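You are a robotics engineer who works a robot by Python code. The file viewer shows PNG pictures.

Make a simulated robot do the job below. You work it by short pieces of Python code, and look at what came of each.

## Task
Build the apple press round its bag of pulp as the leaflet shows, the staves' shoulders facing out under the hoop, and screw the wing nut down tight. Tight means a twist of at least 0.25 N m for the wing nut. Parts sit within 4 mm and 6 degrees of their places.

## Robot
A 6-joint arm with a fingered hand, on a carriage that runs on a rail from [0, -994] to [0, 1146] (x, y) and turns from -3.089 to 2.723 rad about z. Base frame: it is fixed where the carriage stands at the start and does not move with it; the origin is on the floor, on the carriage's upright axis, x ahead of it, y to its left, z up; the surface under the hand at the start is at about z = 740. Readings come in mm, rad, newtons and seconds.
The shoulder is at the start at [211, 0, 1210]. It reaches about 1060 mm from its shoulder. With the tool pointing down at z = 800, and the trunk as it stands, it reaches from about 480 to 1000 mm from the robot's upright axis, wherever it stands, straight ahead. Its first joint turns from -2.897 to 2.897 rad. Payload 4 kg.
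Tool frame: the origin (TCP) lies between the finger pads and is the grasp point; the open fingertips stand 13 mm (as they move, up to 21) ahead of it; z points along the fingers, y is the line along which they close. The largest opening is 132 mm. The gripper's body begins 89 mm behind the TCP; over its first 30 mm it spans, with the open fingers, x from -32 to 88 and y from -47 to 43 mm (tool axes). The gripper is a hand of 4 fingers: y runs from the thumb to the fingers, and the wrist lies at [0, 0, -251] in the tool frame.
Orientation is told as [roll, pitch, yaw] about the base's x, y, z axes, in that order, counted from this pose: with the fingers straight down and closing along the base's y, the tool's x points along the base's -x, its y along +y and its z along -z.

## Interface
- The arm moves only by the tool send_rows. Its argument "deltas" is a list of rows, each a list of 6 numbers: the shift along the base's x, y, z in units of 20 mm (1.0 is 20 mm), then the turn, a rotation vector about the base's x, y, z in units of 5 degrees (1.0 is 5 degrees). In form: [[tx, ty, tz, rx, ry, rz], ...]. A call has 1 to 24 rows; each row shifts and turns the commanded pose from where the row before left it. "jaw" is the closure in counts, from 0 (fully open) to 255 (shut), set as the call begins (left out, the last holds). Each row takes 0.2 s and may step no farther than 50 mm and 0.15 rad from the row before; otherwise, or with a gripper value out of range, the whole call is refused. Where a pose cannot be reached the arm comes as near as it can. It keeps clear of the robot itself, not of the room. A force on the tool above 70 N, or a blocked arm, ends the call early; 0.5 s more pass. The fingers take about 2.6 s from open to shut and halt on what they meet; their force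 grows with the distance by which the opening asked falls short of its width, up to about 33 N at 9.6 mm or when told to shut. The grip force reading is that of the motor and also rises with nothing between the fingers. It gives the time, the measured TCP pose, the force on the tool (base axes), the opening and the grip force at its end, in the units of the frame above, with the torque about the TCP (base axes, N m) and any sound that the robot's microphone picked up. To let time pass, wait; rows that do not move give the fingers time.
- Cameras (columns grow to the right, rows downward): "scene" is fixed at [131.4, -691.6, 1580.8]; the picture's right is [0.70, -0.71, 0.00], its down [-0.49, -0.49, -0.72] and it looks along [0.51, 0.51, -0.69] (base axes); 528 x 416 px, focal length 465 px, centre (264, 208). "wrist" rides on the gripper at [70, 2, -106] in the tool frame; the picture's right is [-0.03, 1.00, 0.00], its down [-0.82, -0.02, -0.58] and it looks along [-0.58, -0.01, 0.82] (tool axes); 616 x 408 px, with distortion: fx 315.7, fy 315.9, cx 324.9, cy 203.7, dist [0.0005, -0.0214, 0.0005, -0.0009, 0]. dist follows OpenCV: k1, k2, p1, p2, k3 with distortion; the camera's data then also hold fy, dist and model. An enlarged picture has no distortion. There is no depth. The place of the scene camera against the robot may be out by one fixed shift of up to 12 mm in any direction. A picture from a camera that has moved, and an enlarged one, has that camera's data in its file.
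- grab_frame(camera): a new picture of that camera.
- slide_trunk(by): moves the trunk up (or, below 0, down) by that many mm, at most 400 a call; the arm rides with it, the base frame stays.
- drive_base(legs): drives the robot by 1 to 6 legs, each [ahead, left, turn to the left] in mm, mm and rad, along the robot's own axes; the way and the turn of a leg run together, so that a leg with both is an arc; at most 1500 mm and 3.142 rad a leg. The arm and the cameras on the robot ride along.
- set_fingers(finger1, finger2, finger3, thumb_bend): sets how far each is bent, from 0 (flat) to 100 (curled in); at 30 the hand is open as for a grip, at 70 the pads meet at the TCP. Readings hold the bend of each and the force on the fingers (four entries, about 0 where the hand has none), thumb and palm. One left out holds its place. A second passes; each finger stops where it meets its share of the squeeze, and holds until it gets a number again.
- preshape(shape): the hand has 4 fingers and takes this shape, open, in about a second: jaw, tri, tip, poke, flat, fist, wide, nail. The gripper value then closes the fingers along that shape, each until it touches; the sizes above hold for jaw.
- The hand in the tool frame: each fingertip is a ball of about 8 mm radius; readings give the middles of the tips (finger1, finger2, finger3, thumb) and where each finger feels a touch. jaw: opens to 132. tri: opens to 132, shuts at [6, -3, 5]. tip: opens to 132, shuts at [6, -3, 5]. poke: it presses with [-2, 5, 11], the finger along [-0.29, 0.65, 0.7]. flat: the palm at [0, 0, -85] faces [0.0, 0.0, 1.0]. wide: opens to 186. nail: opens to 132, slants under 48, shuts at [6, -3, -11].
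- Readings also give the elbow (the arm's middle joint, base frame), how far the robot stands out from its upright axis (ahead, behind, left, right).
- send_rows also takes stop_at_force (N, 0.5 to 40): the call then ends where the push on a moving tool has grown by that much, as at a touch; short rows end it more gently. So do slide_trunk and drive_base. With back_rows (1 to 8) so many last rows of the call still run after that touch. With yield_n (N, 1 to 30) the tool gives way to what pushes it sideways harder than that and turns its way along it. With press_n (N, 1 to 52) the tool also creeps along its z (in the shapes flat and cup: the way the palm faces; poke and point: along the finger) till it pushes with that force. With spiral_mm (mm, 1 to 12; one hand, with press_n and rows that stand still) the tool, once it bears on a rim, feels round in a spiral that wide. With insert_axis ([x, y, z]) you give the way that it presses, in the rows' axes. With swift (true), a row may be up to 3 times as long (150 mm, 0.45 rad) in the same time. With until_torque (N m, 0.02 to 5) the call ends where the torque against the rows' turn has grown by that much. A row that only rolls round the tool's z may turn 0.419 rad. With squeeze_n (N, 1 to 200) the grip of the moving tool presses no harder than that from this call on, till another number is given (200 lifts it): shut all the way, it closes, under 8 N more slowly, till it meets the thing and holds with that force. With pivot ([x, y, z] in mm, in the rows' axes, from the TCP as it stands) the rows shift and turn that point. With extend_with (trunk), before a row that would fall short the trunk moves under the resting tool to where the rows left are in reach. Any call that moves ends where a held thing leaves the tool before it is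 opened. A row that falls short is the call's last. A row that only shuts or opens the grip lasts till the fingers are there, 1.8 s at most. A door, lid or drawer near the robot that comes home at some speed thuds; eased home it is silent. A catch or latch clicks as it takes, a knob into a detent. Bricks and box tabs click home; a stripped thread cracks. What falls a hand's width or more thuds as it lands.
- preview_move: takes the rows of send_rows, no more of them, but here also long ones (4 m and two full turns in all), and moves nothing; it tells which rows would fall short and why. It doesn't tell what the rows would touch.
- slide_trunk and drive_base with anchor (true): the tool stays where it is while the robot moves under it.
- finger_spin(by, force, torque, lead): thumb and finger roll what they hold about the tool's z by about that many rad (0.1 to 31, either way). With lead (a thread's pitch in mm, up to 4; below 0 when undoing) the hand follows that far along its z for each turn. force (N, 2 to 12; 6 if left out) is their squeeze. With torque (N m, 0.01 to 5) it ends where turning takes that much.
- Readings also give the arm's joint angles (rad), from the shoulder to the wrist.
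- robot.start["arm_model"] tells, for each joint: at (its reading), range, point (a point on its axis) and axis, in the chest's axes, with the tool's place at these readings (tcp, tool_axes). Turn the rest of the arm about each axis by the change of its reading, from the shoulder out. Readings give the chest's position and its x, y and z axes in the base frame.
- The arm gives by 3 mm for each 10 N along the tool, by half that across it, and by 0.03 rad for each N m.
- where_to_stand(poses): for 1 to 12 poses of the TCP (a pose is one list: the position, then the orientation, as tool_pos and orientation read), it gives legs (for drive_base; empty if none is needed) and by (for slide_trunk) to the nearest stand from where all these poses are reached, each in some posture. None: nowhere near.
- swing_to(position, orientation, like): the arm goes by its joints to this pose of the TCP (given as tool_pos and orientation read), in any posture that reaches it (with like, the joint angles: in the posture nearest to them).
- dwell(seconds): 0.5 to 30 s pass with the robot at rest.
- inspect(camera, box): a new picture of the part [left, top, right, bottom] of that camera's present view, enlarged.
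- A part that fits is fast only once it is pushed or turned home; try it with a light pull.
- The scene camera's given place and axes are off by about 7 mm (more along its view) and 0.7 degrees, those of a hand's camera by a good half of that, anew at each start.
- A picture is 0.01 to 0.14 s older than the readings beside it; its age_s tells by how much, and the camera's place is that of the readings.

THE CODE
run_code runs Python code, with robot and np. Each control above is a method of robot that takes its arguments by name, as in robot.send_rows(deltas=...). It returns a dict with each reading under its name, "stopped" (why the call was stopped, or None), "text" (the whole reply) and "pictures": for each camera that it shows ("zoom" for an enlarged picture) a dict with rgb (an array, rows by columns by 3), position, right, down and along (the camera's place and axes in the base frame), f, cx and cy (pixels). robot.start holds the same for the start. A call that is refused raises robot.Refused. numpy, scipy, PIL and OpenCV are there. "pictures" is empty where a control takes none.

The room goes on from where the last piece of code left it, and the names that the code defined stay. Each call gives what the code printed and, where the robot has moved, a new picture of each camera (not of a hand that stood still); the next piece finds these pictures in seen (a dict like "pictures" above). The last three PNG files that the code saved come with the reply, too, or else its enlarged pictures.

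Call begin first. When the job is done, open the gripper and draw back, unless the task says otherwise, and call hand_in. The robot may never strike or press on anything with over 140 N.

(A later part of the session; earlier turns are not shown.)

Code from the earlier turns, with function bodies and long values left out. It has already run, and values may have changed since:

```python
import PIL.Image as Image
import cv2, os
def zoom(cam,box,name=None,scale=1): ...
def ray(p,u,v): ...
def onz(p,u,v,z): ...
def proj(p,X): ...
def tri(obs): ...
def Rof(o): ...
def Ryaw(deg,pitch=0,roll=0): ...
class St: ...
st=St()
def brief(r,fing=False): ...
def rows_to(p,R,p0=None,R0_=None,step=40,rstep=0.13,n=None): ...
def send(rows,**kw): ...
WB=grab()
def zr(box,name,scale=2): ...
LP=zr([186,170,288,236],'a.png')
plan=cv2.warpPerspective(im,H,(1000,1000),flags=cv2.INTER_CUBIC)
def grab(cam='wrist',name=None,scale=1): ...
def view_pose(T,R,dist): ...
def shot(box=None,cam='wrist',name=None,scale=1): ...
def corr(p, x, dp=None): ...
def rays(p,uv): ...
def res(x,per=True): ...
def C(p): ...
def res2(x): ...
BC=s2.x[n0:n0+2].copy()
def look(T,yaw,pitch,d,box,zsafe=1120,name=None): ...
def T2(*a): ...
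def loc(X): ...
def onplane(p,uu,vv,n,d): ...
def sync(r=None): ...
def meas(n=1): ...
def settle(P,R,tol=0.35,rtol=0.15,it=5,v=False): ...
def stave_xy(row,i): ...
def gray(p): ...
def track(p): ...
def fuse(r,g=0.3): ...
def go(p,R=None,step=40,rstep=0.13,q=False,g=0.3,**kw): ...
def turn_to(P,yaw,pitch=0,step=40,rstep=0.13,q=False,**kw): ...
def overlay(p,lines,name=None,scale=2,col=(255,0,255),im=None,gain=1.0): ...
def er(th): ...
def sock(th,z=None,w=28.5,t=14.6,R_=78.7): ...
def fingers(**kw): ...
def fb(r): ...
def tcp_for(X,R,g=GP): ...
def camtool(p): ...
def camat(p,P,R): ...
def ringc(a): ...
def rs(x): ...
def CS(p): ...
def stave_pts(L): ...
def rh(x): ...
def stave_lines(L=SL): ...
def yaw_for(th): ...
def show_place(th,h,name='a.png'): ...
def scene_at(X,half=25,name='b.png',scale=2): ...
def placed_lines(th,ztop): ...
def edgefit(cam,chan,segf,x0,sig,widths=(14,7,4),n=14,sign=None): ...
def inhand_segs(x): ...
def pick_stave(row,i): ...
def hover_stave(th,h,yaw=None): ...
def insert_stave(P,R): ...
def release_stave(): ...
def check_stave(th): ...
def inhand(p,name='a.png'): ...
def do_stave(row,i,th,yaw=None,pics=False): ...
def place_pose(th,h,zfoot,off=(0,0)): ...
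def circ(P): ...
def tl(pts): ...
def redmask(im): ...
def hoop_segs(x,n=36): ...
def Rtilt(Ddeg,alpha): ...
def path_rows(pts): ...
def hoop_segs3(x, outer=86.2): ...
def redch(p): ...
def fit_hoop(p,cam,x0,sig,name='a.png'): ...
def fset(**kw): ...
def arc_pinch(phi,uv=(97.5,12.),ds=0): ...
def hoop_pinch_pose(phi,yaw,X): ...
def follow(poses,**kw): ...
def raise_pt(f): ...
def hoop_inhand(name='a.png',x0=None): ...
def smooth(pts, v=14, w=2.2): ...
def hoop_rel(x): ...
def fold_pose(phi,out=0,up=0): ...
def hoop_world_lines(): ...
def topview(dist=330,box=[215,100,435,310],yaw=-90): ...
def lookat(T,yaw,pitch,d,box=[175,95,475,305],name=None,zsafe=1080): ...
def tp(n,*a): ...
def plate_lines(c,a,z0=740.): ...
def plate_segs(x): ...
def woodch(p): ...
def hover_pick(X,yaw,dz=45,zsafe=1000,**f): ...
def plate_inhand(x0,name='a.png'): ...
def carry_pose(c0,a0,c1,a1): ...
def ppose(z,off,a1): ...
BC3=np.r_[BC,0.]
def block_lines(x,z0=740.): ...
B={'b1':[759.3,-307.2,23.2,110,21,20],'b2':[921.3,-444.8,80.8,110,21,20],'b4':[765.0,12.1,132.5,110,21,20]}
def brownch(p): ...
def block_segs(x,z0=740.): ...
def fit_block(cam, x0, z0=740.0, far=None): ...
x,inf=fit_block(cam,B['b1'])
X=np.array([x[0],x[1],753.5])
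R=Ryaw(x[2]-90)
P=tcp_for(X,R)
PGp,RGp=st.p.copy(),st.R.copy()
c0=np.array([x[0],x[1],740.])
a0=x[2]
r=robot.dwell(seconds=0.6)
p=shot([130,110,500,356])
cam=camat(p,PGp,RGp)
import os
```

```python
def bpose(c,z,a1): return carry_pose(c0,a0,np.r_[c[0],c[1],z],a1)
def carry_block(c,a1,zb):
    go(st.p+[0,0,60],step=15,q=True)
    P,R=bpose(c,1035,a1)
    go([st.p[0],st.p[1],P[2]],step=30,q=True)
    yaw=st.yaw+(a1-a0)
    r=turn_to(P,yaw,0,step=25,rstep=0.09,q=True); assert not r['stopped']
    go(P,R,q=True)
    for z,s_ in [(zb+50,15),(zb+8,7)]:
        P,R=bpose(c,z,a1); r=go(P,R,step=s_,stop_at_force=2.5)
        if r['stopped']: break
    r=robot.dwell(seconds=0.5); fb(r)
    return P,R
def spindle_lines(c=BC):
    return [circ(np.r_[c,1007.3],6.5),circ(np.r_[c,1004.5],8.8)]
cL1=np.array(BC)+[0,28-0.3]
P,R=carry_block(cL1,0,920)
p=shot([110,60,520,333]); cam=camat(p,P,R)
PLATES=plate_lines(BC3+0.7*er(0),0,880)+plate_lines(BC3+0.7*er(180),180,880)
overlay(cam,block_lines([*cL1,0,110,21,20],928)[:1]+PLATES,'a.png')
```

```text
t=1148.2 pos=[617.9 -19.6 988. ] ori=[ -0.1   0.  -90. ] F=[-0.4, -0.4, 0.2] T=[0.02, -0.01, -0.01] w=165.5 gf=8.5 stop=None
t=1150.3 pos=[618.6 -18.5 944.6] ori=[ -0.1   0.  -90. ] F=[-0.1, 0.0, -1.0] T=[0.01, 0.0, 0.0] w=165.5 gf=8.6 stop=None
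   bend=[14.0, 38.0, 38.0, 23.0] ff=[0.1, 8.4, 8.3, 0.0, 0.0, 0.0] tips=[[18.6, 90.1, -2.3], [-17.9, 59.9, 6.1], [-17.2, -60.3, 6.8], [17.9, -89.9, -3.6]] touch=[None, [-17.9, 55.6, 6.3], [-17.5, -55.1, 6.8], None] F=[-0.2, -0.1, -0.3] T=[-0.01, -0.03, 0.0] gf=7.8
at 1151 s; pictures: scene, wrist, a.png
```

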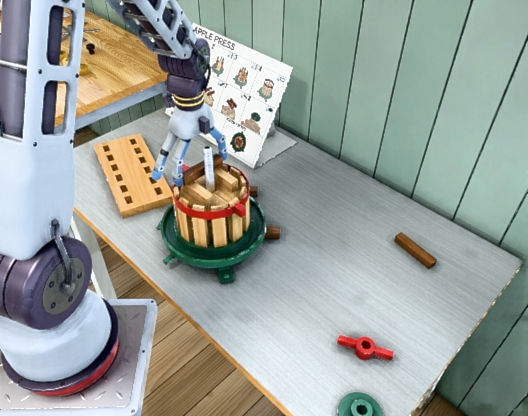

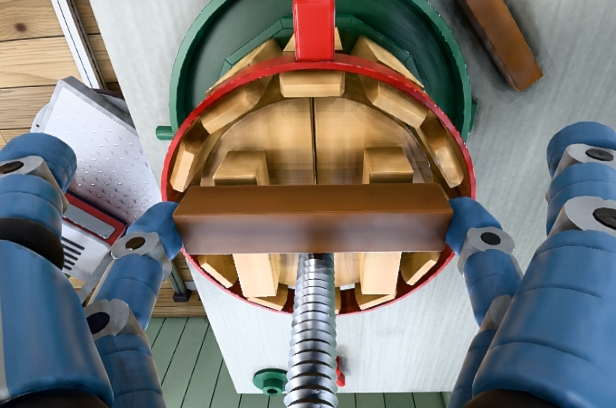

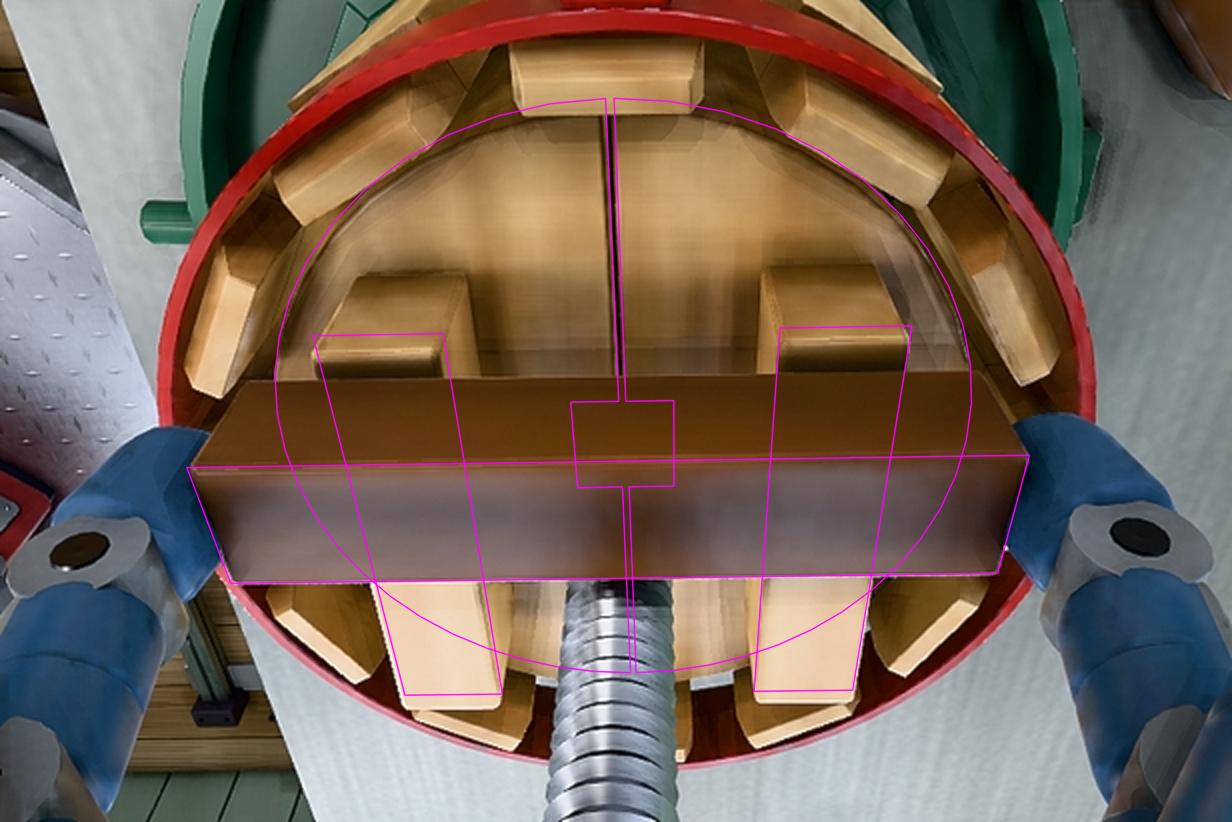

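```python
def set_down(c,a1,zb,rel=33):
    for z in [zb+4,zb+2,zb+0.8,zb-0.4,zb-1.6,zb-2.8,zb-4]:
        P,R=bpose(c,z,a1)
        r=go(P,R,step=2,stop_at_force=2.5,g=0,q=True); s=r['stopped']
        r=robot.dwell(seconds=0.6); print(z,r['tool_pos'],r['mean force'],r['wrist_torque'],bool(s))
        if s or r['mean force'][2]>0.5: break
    else:
        print('no touch'); return False
    r=fset(finger2=rel,finger3=rel)
    P=st.p.copy()
    r=go(P+[0,0,25],step=5,stop_at_force=3,g=0); assert not r['stopped']
    r=go(P+[0,0,100],step=15,stop_at_force=3,g=0); assert not r['stopped']
    return True
if set_down(cL1,0,920):
    p=topview(dist=300,box=[200,90,450,320],yaw=-90)
    overlay(C(p),PLATES+block_lines([*(np.array(BC)+[0,28]),0,110,21,20],920)[:1],'a.png')
```

```text
924 [617.6, -17.1, 940.7] [-0.11, -0.05, -0.31] [0.0, 0.01, 0.01] False
922 [616.8, -18.4, 941.1] [0.06, 0.51, 1.18] [-0.03, -0.02, -0.02] False
   bend=[14.0, 33.0, 33.0, 15.0] ff=[0.0, 0.1, 0.1, 0.1, 0.1, 0.0] tips=[[18.6, 90.1, -2.3], [-17.7, 67.9, 6.2], [-18.1, -69.1, 5.4], [18.5, -90.1, -3.7]] touch=None F=[0.3, 0.6, -0.1] T=[-0.02, -0.01, -0.01] gf=0.1
t=1156.8 pos=[616.6 -19.2 964.6] ori=[ -0.1   0.  -90. ] F=[0.1, -0.2, 0.2] T=[0.0, -0.01, 0.01] w=165.5 gf=0.1 stop=None
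t=1160.2 pos=[ 616.2  -17.4 1039.9] ori=[ -0.1   0.  -90. ] F=[0.8, -0.5, 0.8] T=[-0.02, 0.0, 0.0] w=165.5 gf=0.1 stop=None
at 1164 s; pictures: scene, wrist, a.png
```

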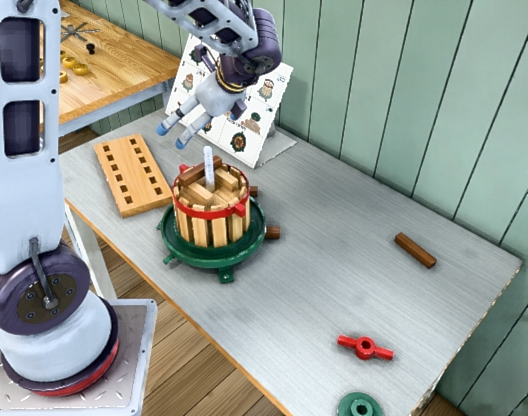

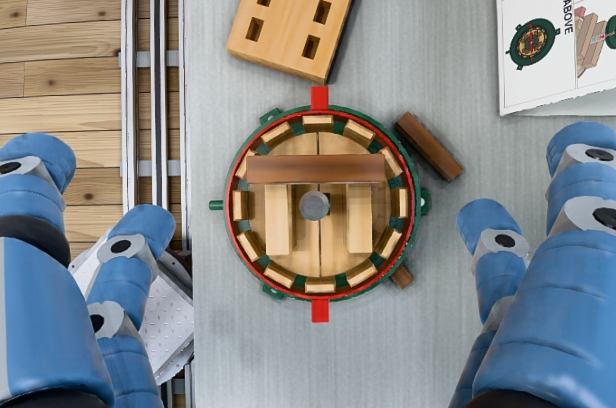

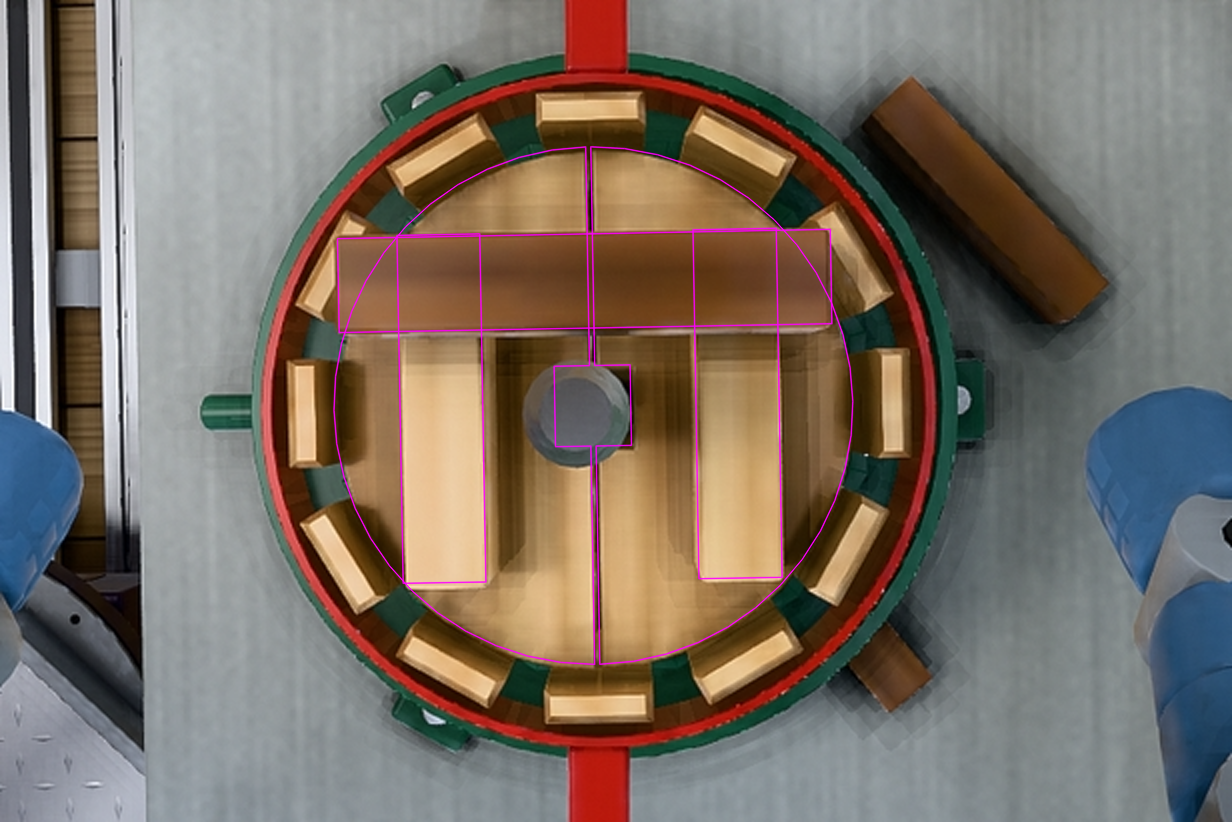

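```python
go([st.p[0],st.p[1],1130],q=True)
turn_to([760,-300,1110],-60,0,q=True,rstep=0.11)
x=B['b2']; X=np.array([x[0],x[1],753.5])
rr=robot.preview_move(deltas=path_rows([(tcp_for(X,Ryaw(x[2]-90))+[0,0,250],Ryaw(x[2]-90)),(tcp_for(X,Ryaw(x[2]-90)),Ryaw(x[2]-90))])); print(rr['text'])
go([st.p[0],st.p[1],1000],q=True)
P,R=hover_pick(X,x[2]-90,dz=45,zsafe=1000,finger1=14,thumb_bend=14,finger2=30,finger3=30)
p=shot([130,60,500,306]); cam=camat(p,P+[0,0,45],R)
x,inf=fit_block(cam,x); print(np.round(x,2),inf)
overlay(cam,block_lines(x),'a.png',gain=1.3)
print(p['tp'],P+[0,0,45])
```

```text
every row is in reach
fingertips at the last pose, as now bent (base frame): [[900.0, -351.0, 761.0], [932.0, -377.0, 753.0], [910.0, -513.0, 754.0], [871.0, -528.0, 763.0]]
t=1174.5 pos=[ 904.1 -440.1  802.9] ori=[-0.1 -0.1 -9.1] F=[-0.8, -0.7, -0.9] T=[-0.01, 0.03, -0.05] w=165.5 gf=0.0 stop=None
[ 921.6 -443.8   80.5  109.8   21.    20. ] (42, 0.22, 1.0)
[ 904.1 -440.2  802.9] [ 903.5 -441.9  803. ]
at 1175 s; pictures: scene, wrist, a.png
```

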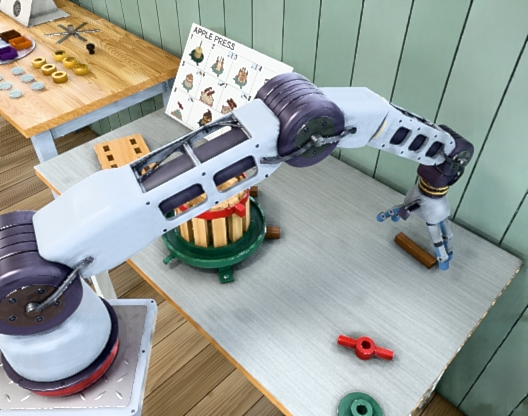

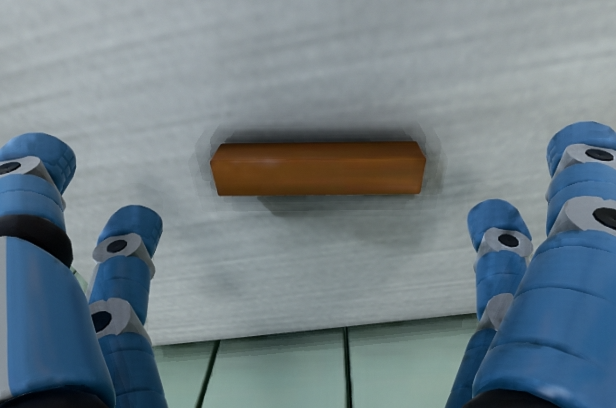

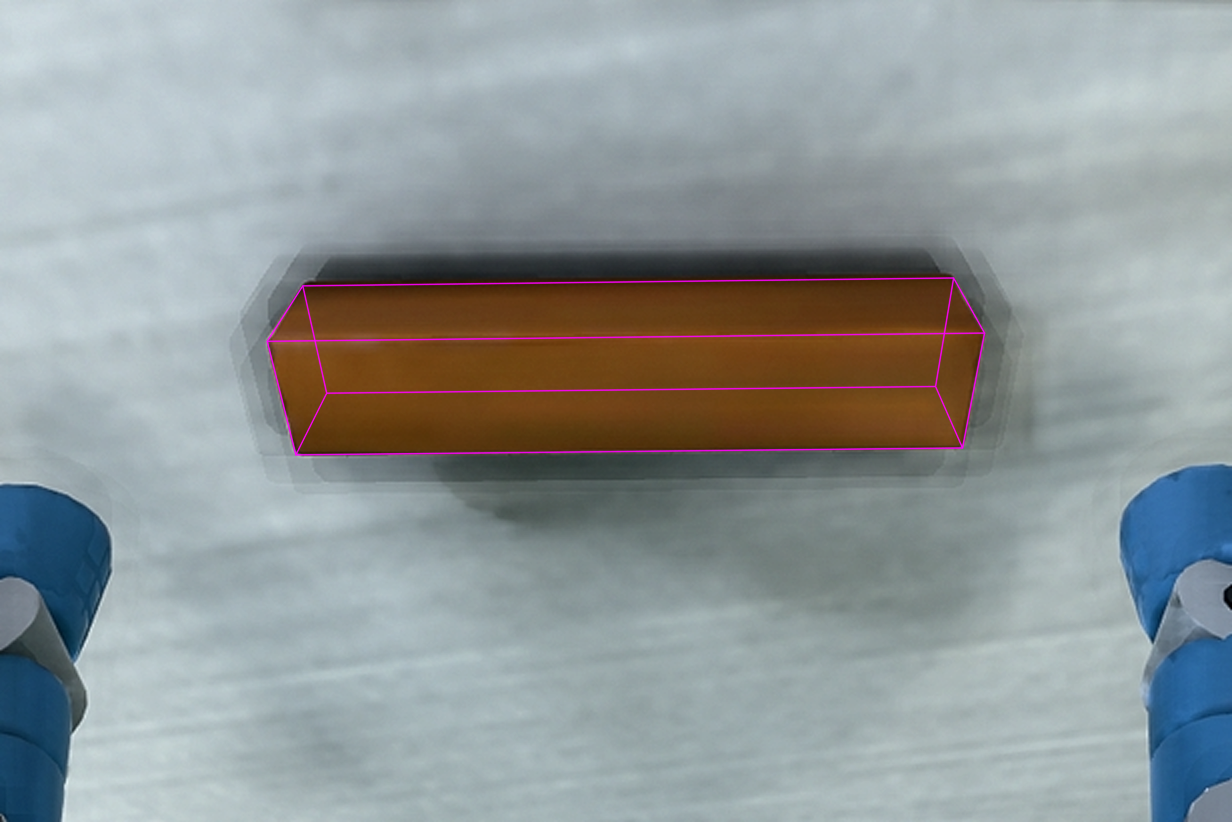

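```python
def grab_block(x):
    global PGp,RGp,c0,a0
    X=np.array([x[0],x[1],753.5]); yaw=st.yaw+((x[2]-90-st.yaw+90)%180-90); R=Ryaw(yaw); P=tcp_for(X,R); st.yaw=yaw
    r=go(P,R,step=8,stop_at_force=3); assert not r['stopped']
    fingers(finger2=34,finger3=34)
    r=fset(finger2=52,finger3=52)
    PGp,RGp=st.p.copy(),st.R.copy()
    r=go(st.p+[0,0,12],step=4,g=0); r=robot.dwell(seconds=0.6); fb(r); print(r['mean force'])
    p=shot([130,110,500,356]); cam=camat(p,PGp,RGp)
    x2,inf=fit_block(cam,x); print('in hand',np.round(x2,2),inf)
    overlay(cam,block_lines(x),'b.png',gain=1.3)
    c0=np.array([x[0],x[1],740.]); a0=x[2]
    return x2
x2=grab_block(x)
```

```text
t=1177.2 pos=[ 904.6 -440.7  757.4] ori=[-0.1  0.1 -9.7] F=[-0.6, -0.4, -0.4] T=[0.03, 0.03, -0.01] w=165.5 gf=0.2 stop=None
   bend=[14.0, 38.0, 38.0, 23.0] ff=[0.1, 8.4, 8.4, 0.0, 0.1, 0.0] tips=[[18.6, 90.1, -2.3], [-17.1, 62.3, 6.8], [-17.8, -60.3, 6.2], [17.9, -89.4, -3.0]] touch=[None, [-18.2, 54.6, 5.9], [-17.9, -55.1, 6.3], None] F=[-0.6, -0.6, 0.8] T=[-0.02, -0.03, 0.0] gf=8.6
t=1180.5 pos=[ 903.3 -440.6  769.4] ori=[-0.1  0.  -9.7] F=[-0.1, 0.5, -0.6] T=[0.02, -0.01, 0.0] w=165.6 gf=8.6 stop=None
   bend=[14.0, 38.0, 38.0, 23.0] ff=[0.1, 8.4, 8.5, 0.0, 0.0, 0.0] tips=[[18.6, 90.1, -2.3], [-17.1, 62.3, 6.8], [-17.8, -60.3, 6.2], [17.9, -89.4, -3.0]] touch=[None, [-17.6, 55.2, 6.2], [-18.3, -55.3, 5.8], None] F=[1.0, -0.1, 0.1] T=[-0.02, -0.01, 0.05] gf=8.6
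[-0.06, -0.05, -0.53]
in hand [ 921.2 -443.1   80.6  109.3   21.    20. ] (41, 0.25, 0.98)
at 1182 s; pictures: scene, wrist, b.png
```

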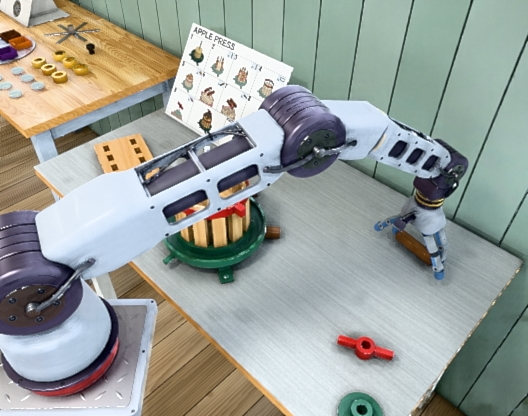

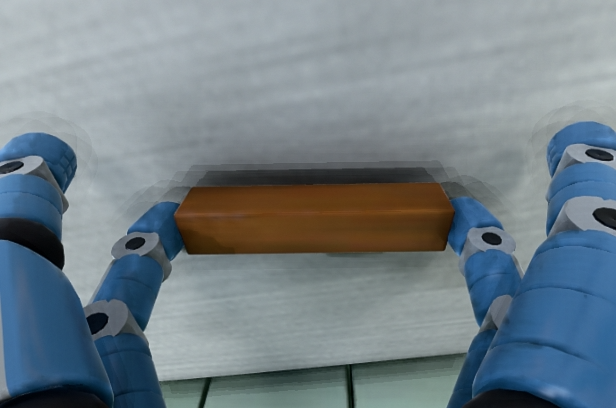

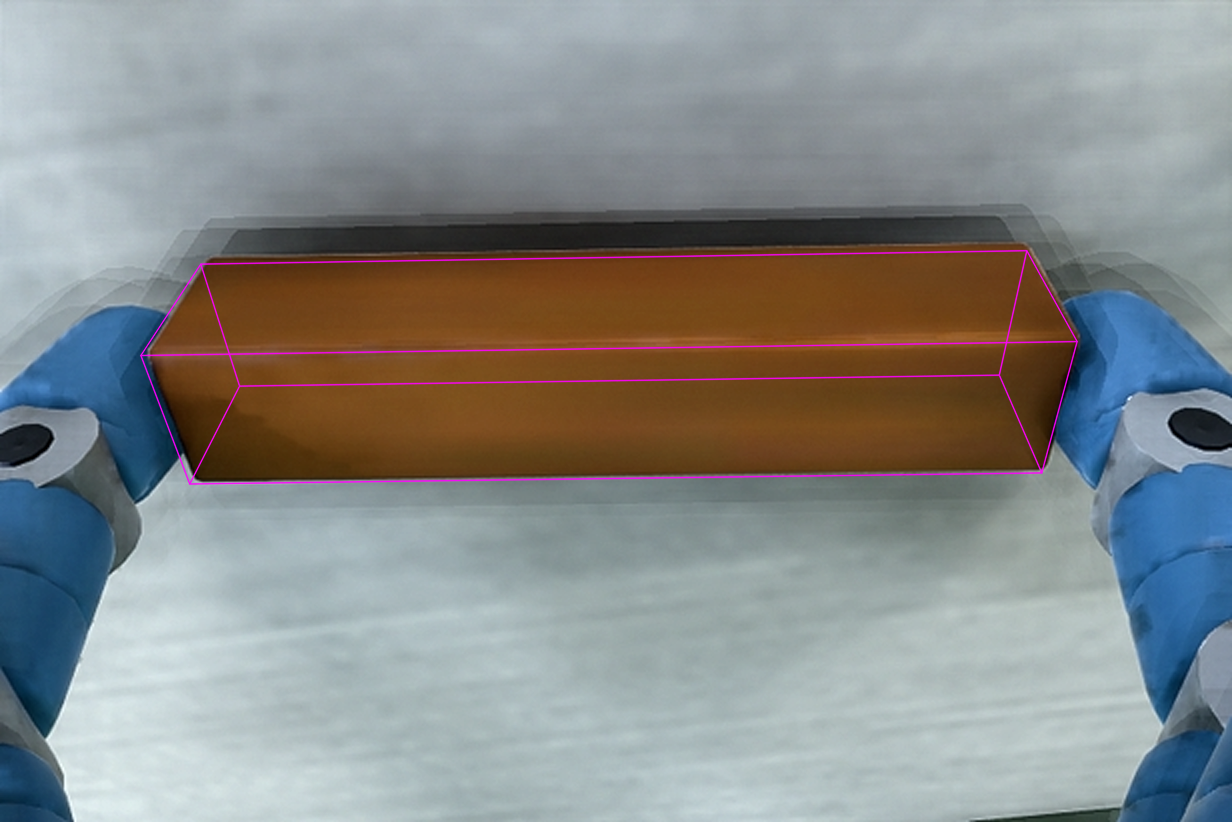

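```python
c0=np.array([x2[0],x2[1],740.]); a0=x2[2]
cL2=np.array(BC)+[0,-28-0.3]
P,R=carry_block(cL2,0,922)
p=shot([110,60,520,333]); cam=camat(p,P,R)
L1=block_lines([*(np.array(BC)+[0,28]),0,110,21,20],922)[:1]
overlay(cam,block_lines([*cL2,0,110,21,20],930)[:1]+L1,'a.png')
```

```text
t=1192.8 pos=[614.4 -76.8 990.7] ori=[  0.2  -0.1 -90.4] F=[0.1, 0.3, 0.8] T=[-0.01, 0.0, 0.01] w=165.6 gf=7.9 stop=None
t=1194.9 pos=[617.4 -73.5 946.5] ori=[  0.2  -0.1 -90.4] F=[-0.2, 0.4, 0.3] T=[-0.01, 0.01, 0.0] w=165.6 gf=8.8 stop=None
   bend=[14.0, 38.0, 38.0, 23.0] ff=[0.1, 8.4, 8.4, 0.0, 0.0, 0.0] tips=[[18.6, 90.1, -2.3], [-17.1, 62.3, 6.8], [-17.8, -60.3, 6.2], [17.9, -89.4, -3.0]] touch=[None, [-17.5, 56.0, 6.0], [-18.4, -54.3, 5.5], None] F=[0.8, 0.2, 0.0] T=[-0.01, -0.01, -0.01] gf=8.1
at 1196 s; pictures: scene, wrist, a.png
```

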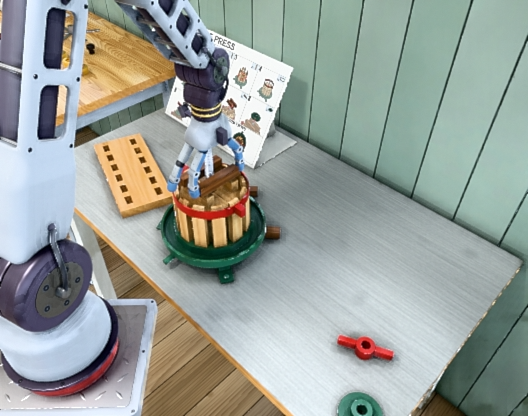

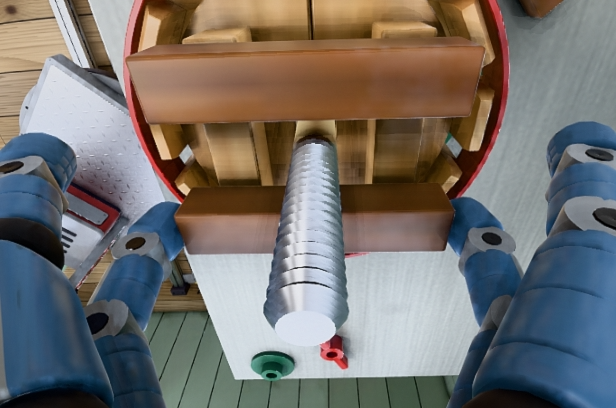

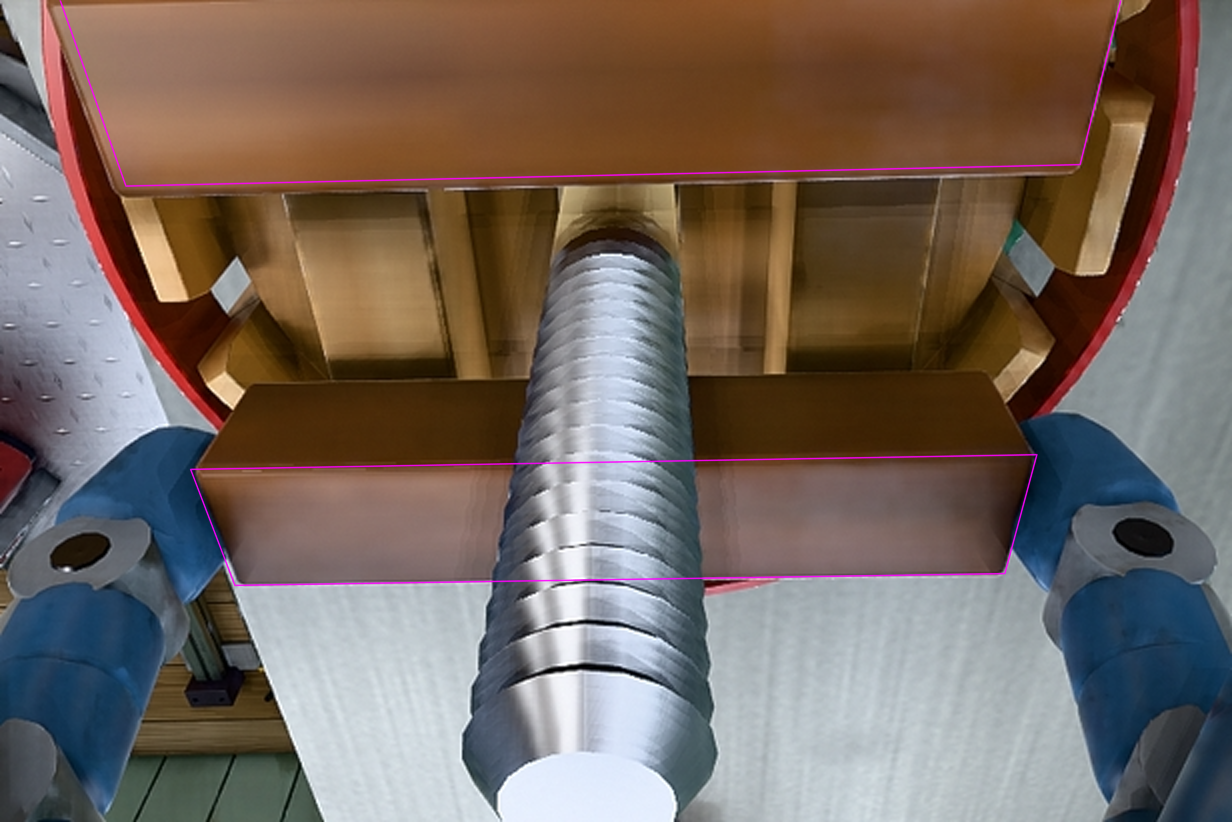

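```python
SPIN_CLOSE=cam
if set_down(cL2,0,922):
    p=topview(dist=300,box=[200,90,450,320],yaw=-135)
    L2=block_lines([*(np.array(BC)+[0,-28]),0,110,21,20],922)[:1]
    overlay(C(p),L1+L2,'a.png')
```

```text
926 [615.8, -75.8, 942.7] [0.11, 0.07, -0.19] [-0.02, 0.0, 0.02] False
924 [615.9, -75.4, 940.4] [-0.52, 0.22, -0.09] [0.04, 0.0, 0.02] False
t=1199.7 pos=[615.9 -75.4 940. ] ori=[ -0.1   0.4 -90. ] F=[-0.5, 0.1, 0.5] T=[0.01, 0.02, -0.01] w=165.6 gf=8.4 stop=stopped in row 1: the force on the tool changed by as much as was asked; the commanded pose now lies on the row's line, as far along as the tool got
922.8 [615.9, -75.4, 940.0] [0.19, 0.21, 0.3] [0.01, 0.06, 0.02] True
   bend=[14.0, 33.0, 33.0, 15.0] ff=[0.0, 0.0, 0.0, 0.1, 0.1, 0.0] tips=[[18.6, 90.1, -2.3], [-18.3, 69.6, 4.8], [-17.7, -69.3, 5.8], [17.9, -90.4, -3.3]] touch=None F=[0.3, 0.1, 0.2] T=[0.0, -0.03, 0.0] gf=0.1
t=1203.4 pos=[616.2 -74.6 965.6] ori=[  0.    0.  -90.2] F=[0.7, -0.2, 0.2] T=[0.03, 0.01, -0.01] w=165.5 gf=0.0 stop=None
t=1206.9 pos=[ 616.6  -73.8 1040.1] ori=[ -0.1   0.  -90.2] F=[1.2, -0.1, -0.1] T=[0.02, 0.02, -0.02] w=165.5 gf=0.2 stop=None
at 1211 s; pictures: scene, wrist, a.png
```

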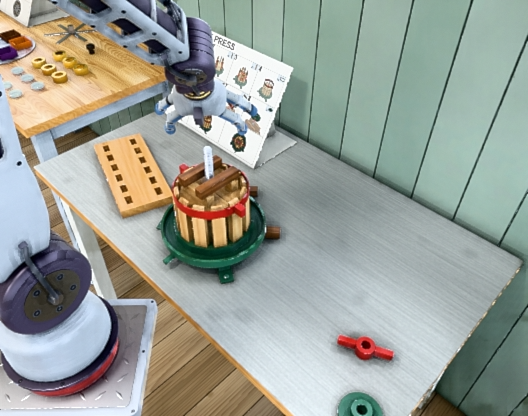

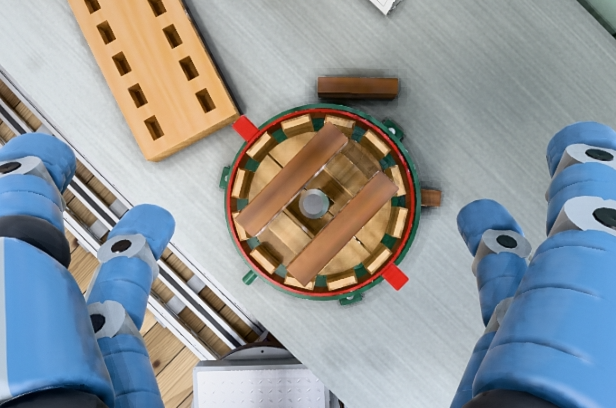

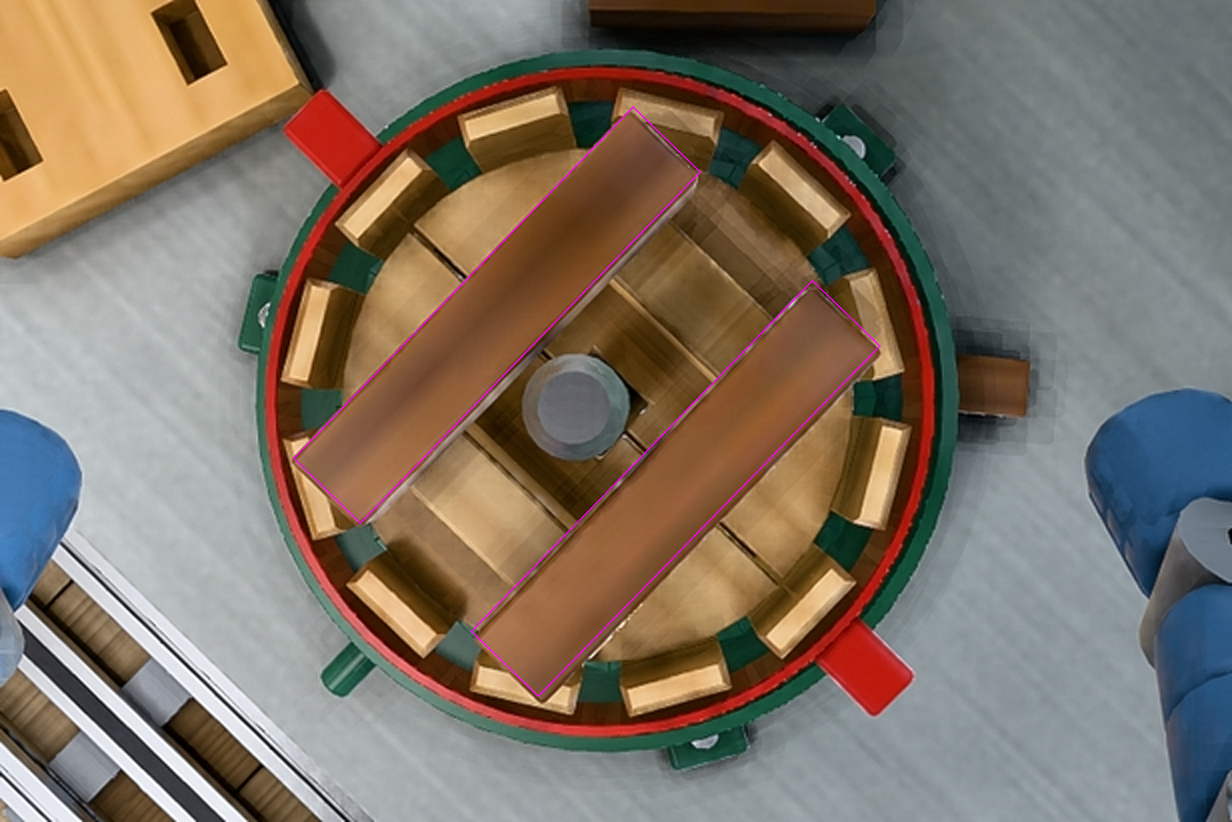

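```python
go([st.p[0],st.p[1],1130],q=True)
x=B['b4']; X=np.array([x[0],x[1],753.5])
P,R=hover_pick(X,x[2]-270,dz=45,zsafe=1100,finger1=14,thumb_bend=14,finger2=30,finger3=30)
p=shot([130,60,500,306]); cam=camat(p,P+[0,0,45],R)
x,inf=fit_block(cam,x); print(np.round(x,2),inf)
overlay(cam,block_lines(x),'a.png',gain=1.3)
print(p['tp'],P+[0,0,45])
```

```text
t=1218.7 pos=[778.1  25.7 802.7] ori=[  -0.3   -0.1 -137.7] F=[-0.4, 0.3, 0.0] T=[0.0, -0.01, 0.0] w=165.5 gf=0.0 stop=None
[766.5  11.1 133.  109.2  21.   20. ] (42, 0.4, 0.76)
[778.1  25.7 802.8] [778.3  24.3 803. ]
at 1219 s; pictures: scene, wrist, a.png
```

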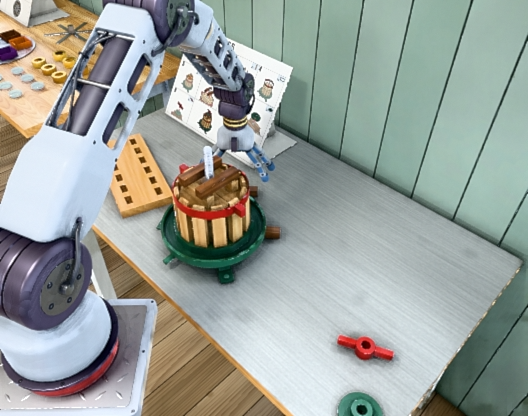

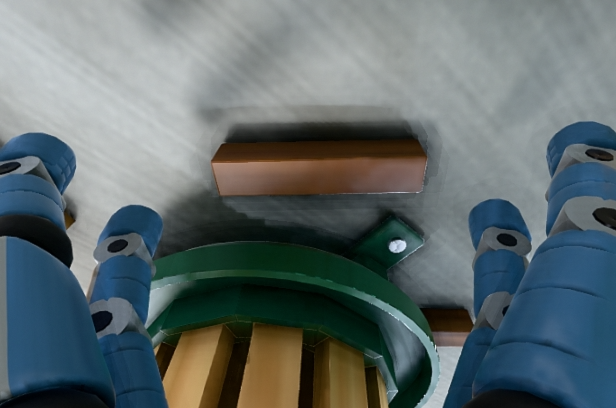

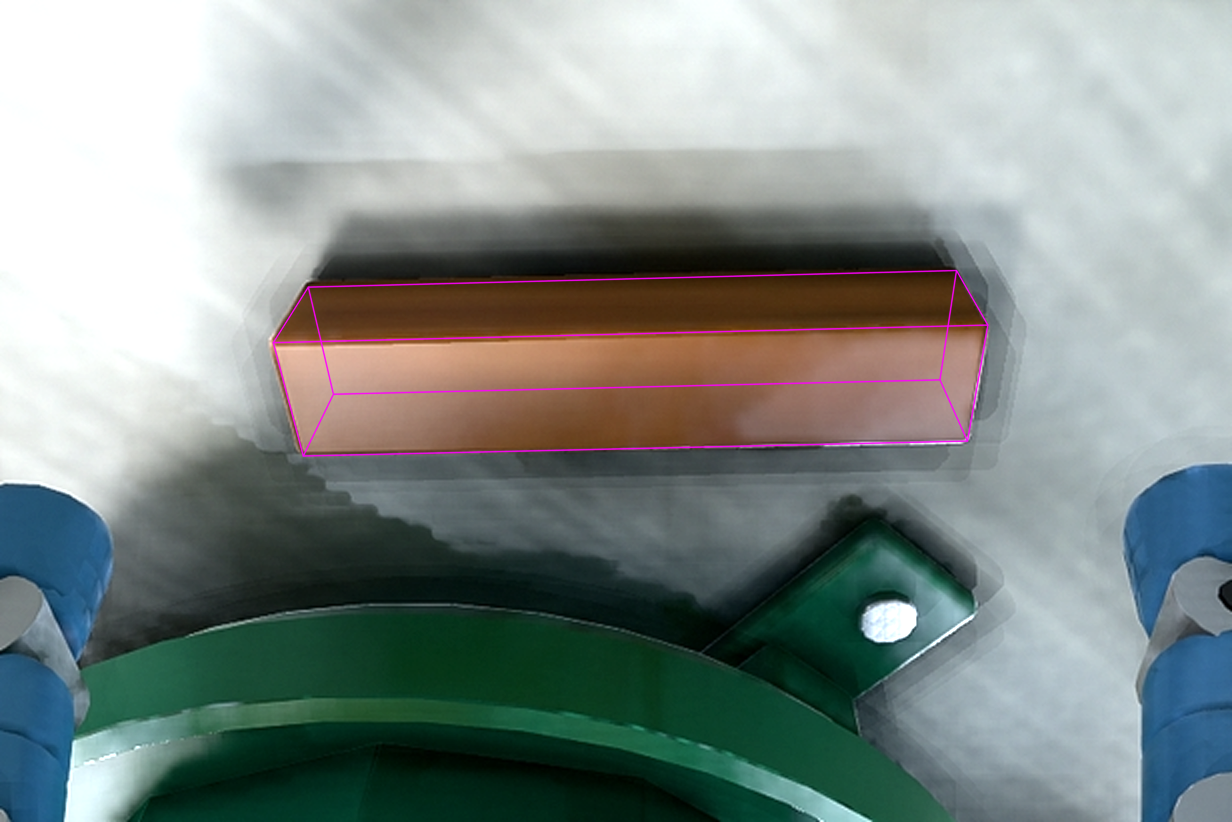

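```python
x2=grab_block(x)
```

```text
t=1221.4 pos=[778.7  24.4 757.5] ori=[   0.2    0.  -137.1] F=[-0.5, 0.5, -0.6] T=[0.04, 0.0, 0.02] w=165.5 gf=0.0 stop=None
   bend=[14.0, 38.0, 38.0, 23.0] ff=[0.0, 8.3, 8.2, 0.0, 0.0, 0.1] tips=[[18.6, 90.1, -2.3], [-18.1, 60.5, 6.8], [-18.1, -61.0, 5.0], [18.6, -90.0, -3.6]] touch=[None, [-18.0, 55.4, 5.7], [-18.3, -55.0, 5.4], None] F=[0.3, 0.0, 0.3] T=[-0.01, 0.07, -0.03] gf=8.7
t=1224.6 pos=[780.8  24.  768.2] ori=[   0.2    0.  -137.1] F=[-0.6, 0.3, -0.3] T=[-0.05, 0.0, 0.02] w=165.6 gf=8.2 stop=None
   bend=[14.0, 38.0, 38.0, 23.0] ff=[0.1, 8.5, 8.4, 0.1, 0.0, 0.1] tips=[[18.6, 90.1, -2.3], [-18.1, 60.5, 6.8], [-18.1, -61.0, 5.0], [18.6, -90.0, -3.6]] touch=[None, [-18.2, 55.5, 5.7], [-17.8, -54.0, 5.2], None] F=[0.4, 0.3, -0.4] T=[-0.02, 0.0, 0.01] gf=8.3
[0.0, 0.17, -0.86]
in hand [765.5  11.  132.9 109.6  21.   20. ] (42, 0.48, 0.71)
at 1226 s; pictures: scene, wrist, b.png
```

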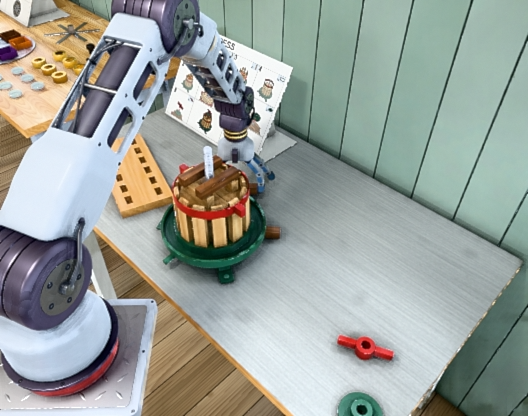

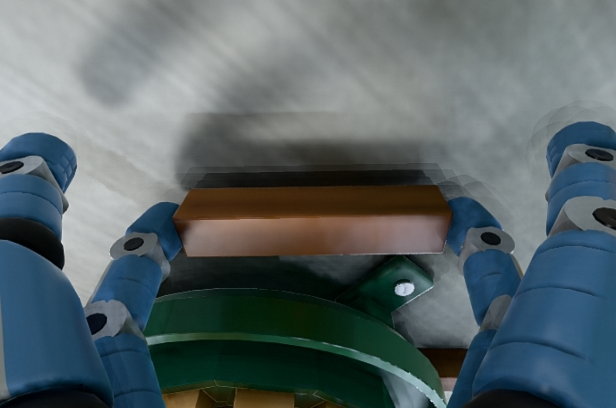

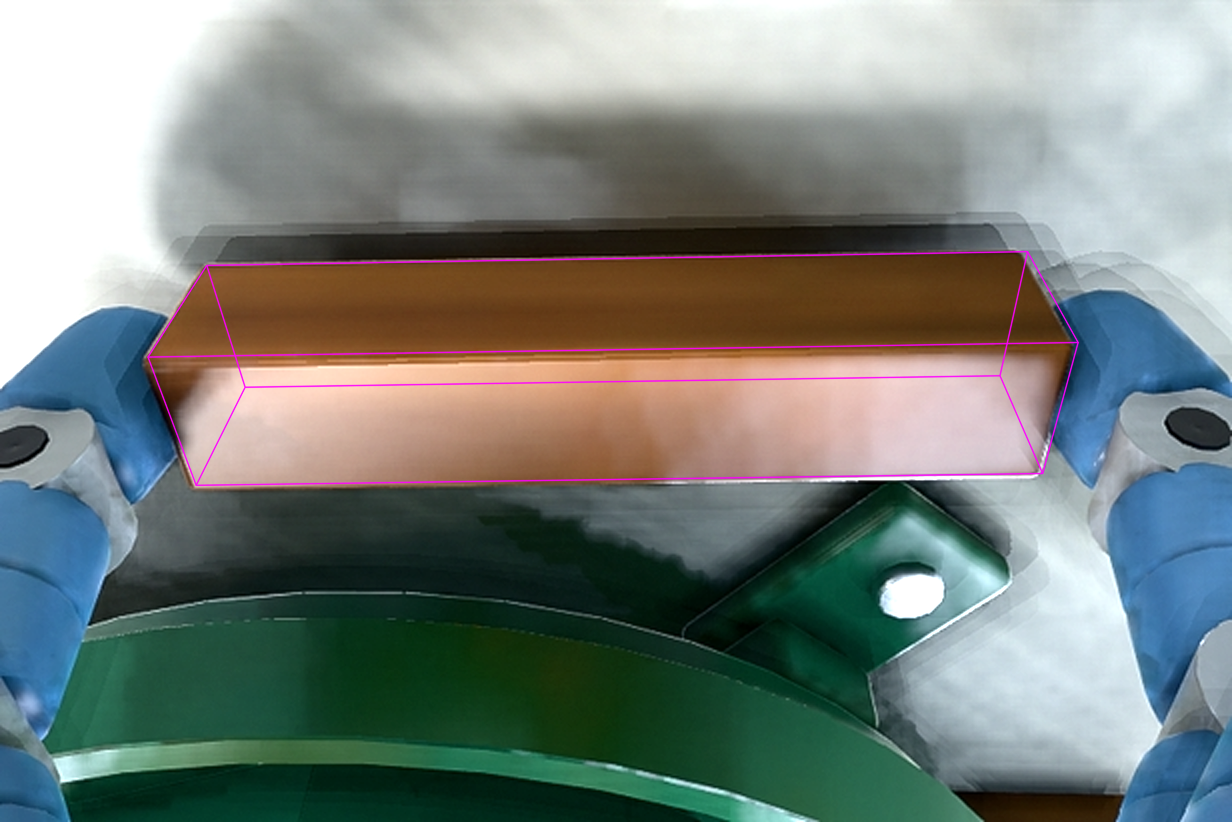

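```python
def carry_block(c,a1,zb,out=(0,0)):
    c=np.array(c,float); out=np.array(out,float)
    go(st.p+[0,0,60],step=15,q=True)
    P,R=bpose(c+out,1035,a1)
    go([st.p[0],st.p[1],P[2]],step=30,q=True)
    yaw=st.yaw+(a1-a0)
    r=turn_to(P,yaw,0,step=25,rstep=0.09,q=True); assert not r['stopped']
    go(P,R,q=True)
    for z,s_,k in [(zb+30,15,1),(zb+8,5,0)]:
        P,R=bpose(c+k*out,z,a1); r=go(P,R,step=s_,stop_at_force=2.5)
        if r['stopped']: break
    r=robot.dwell(seconds=0.5); fb(r)
    return P,R
c0=np.array([x2[0],x2[1],740.]); a0=x2[2]
cU1=np.array(BC)+[25,-0.4]
P,R=carry_block(cU1,90,942,out=(6,0))
p=shot([110,60,520,333]); cam=camat(p,P,R)
overlay(cam,block_lines([*cU1,90,110,21,20],950)[:1]+L1+L2,'a.png')
```

```text
t=1234.7 pos=[667.4 -62.4 990.1] ori=[   0.2    0.  -179.8] F=[0.5, 0.1, 0.1] T=[0.04, -0.01, -0.02] w=165.6 gf=8.0 stop=None
t=1236.1 pos=[659.9 -64.7 967. ] ori=[   0.2    0.  -179.8] F=[0.9, 0.4, 0.0] T=[-0.02, 0.02, -0.03] w=165.6 gf=8.1 stop=None
   bend=[14.0, 38.0, 38.0, 23.0] ff=[0.0, 8.3, 8.4, 0.0, 0.0, 0.1] tips=[[18.6, 90.1, -2.3], [-18.1, 60.5, 6.8], [-18.1, -61.0, 5.0], [18.6, -90.0, -3.6]] touch=[None, [-17.8, 54.4, 5.7], [-18.3, -54.8, 6.1], None] F=[0.6, 0.4, -0.6] T=[0.0, 0.01, -0.01] gf=8.3
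at 1237 s; pictures: scene, wrist, a.png
```

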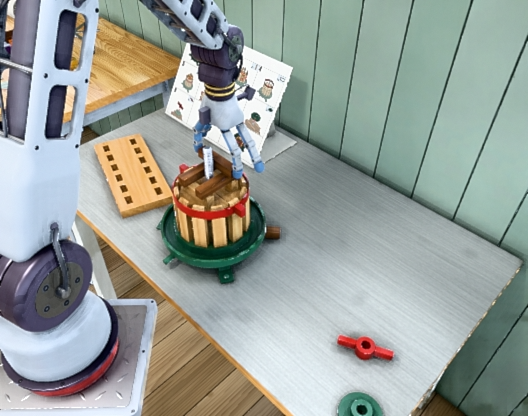

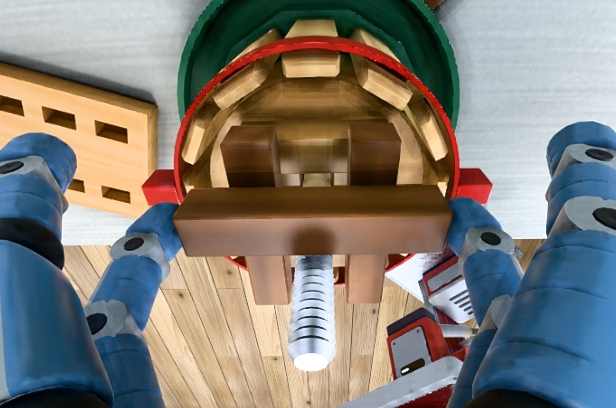

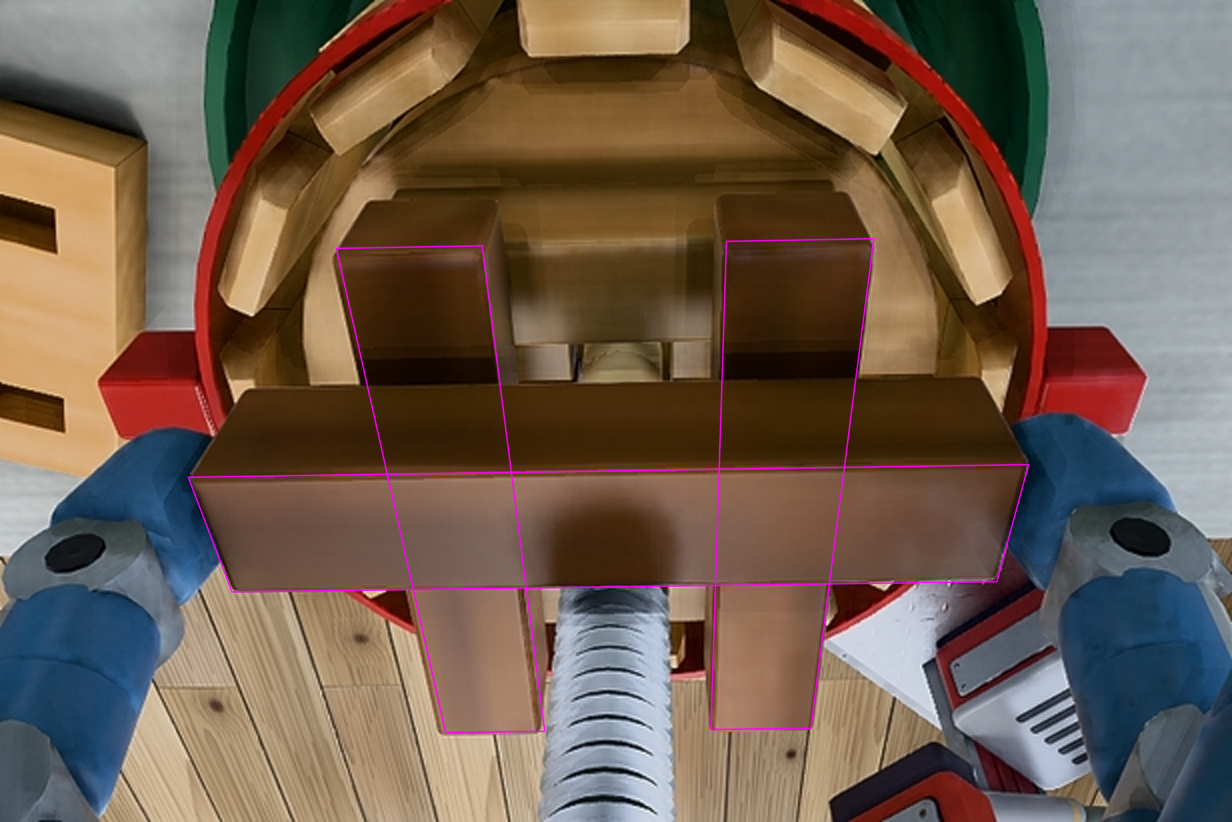

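```python
if set_down(cU1,90,942):
    U1=block_lines([*(np.array(BC)+[25,0]),90,110,21,20],942)[:1]
    p=topview(dist=300,box=[200,90,450,320],yaw=-180)
    overlay(C(p),L1+L2+U1,'a.png')
    E3=np.array([732.6,-176.8,760.])
    go([st.p[0],st.p[1],1130],q=True)
    yaw=131-360
    R=Ryaw(yaw); 
    turn_to([790,-240,1100],yaw,0,q=True,rstep=0.11)
    Pv=tcp_for(E3+[0,0,120]-30*er(131),R); r=go(Pv,R,step=25)
    p=shot([175,95,475,305]); cam=camat(p,Pv,R)
    x3=[*(E3[:2]+55*er(131)[:2]),131,110,21,20]
    overlay(cam,block_lines(x3),'b.png',gain=1.3)
```

```text
946 [661.0, -65.7, 964.3] [-0.07, -0.18, -0.32] [-0.01, 0.02, -0.01] False
944 [661.5, -65.3, 962.0] [-0.05, -0.04, -0.66] [0.02, -0.03, 0.0] False
t=1240.6 pos=[662.1 -65.6 962.1] ori=[   0.2   -0.1 -179.9] F=[-1.0, 1.1, 1.3] T=[-0.05, -0.01, 0.01] w=165.6 gf=8.1 stop=stopped in row 1: the force on the tool changed by as much as was asked; the commanded pose now lies on the row's line, as far along as the tool got
942.8 [662.1, -65.6, 962.1] [-0.1, -0.17, 0.91] [-0.01, 0.03, 0.0] True
   bend=[14.0, 33.0, 33.0, 15.0] ff=[0.0, 0.0, 0.0, 0.1, 0.0, 0.0] tips=[[18.6, 90.1, -2.3], [-18.4, 68.4, 5.0], [-17.7, -68.6, 5.2], [17.2, -90.1, -4.5]] touch=None F=[0.1, 0.9, 0.8] T=[0.02, -0.02, 0.02] gf=0.1
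t=1244.1 pos=[663.1 -64.5 988.3] ori=[  0.2   0.  179.7] F=[-0.2, -0.1, 0.3] T=[0.01, 0.02, -0.01] w=165.7 gf=0.0 stop=None
t=1247.5 pos=[ 660.5  -65.3 1061.7] ori=[  0.2   0.  179.7] F=[0.0, -0.2, -0.1] T=[-0.01, 0.0, -0.01] w=165.7 gf=0.1 stop=None
t=1256.3 pos=[ 762.5 -211.9  883.5] ori=[ -0.2   0.1 131. ] F=[-0.4, 0.5, -0.2] T=[0.03, 0.03, -0.02] w=165.7 gf=0.0 stop=None
at 1257 s; pictures: scene, wrist, a.png, b.png
```

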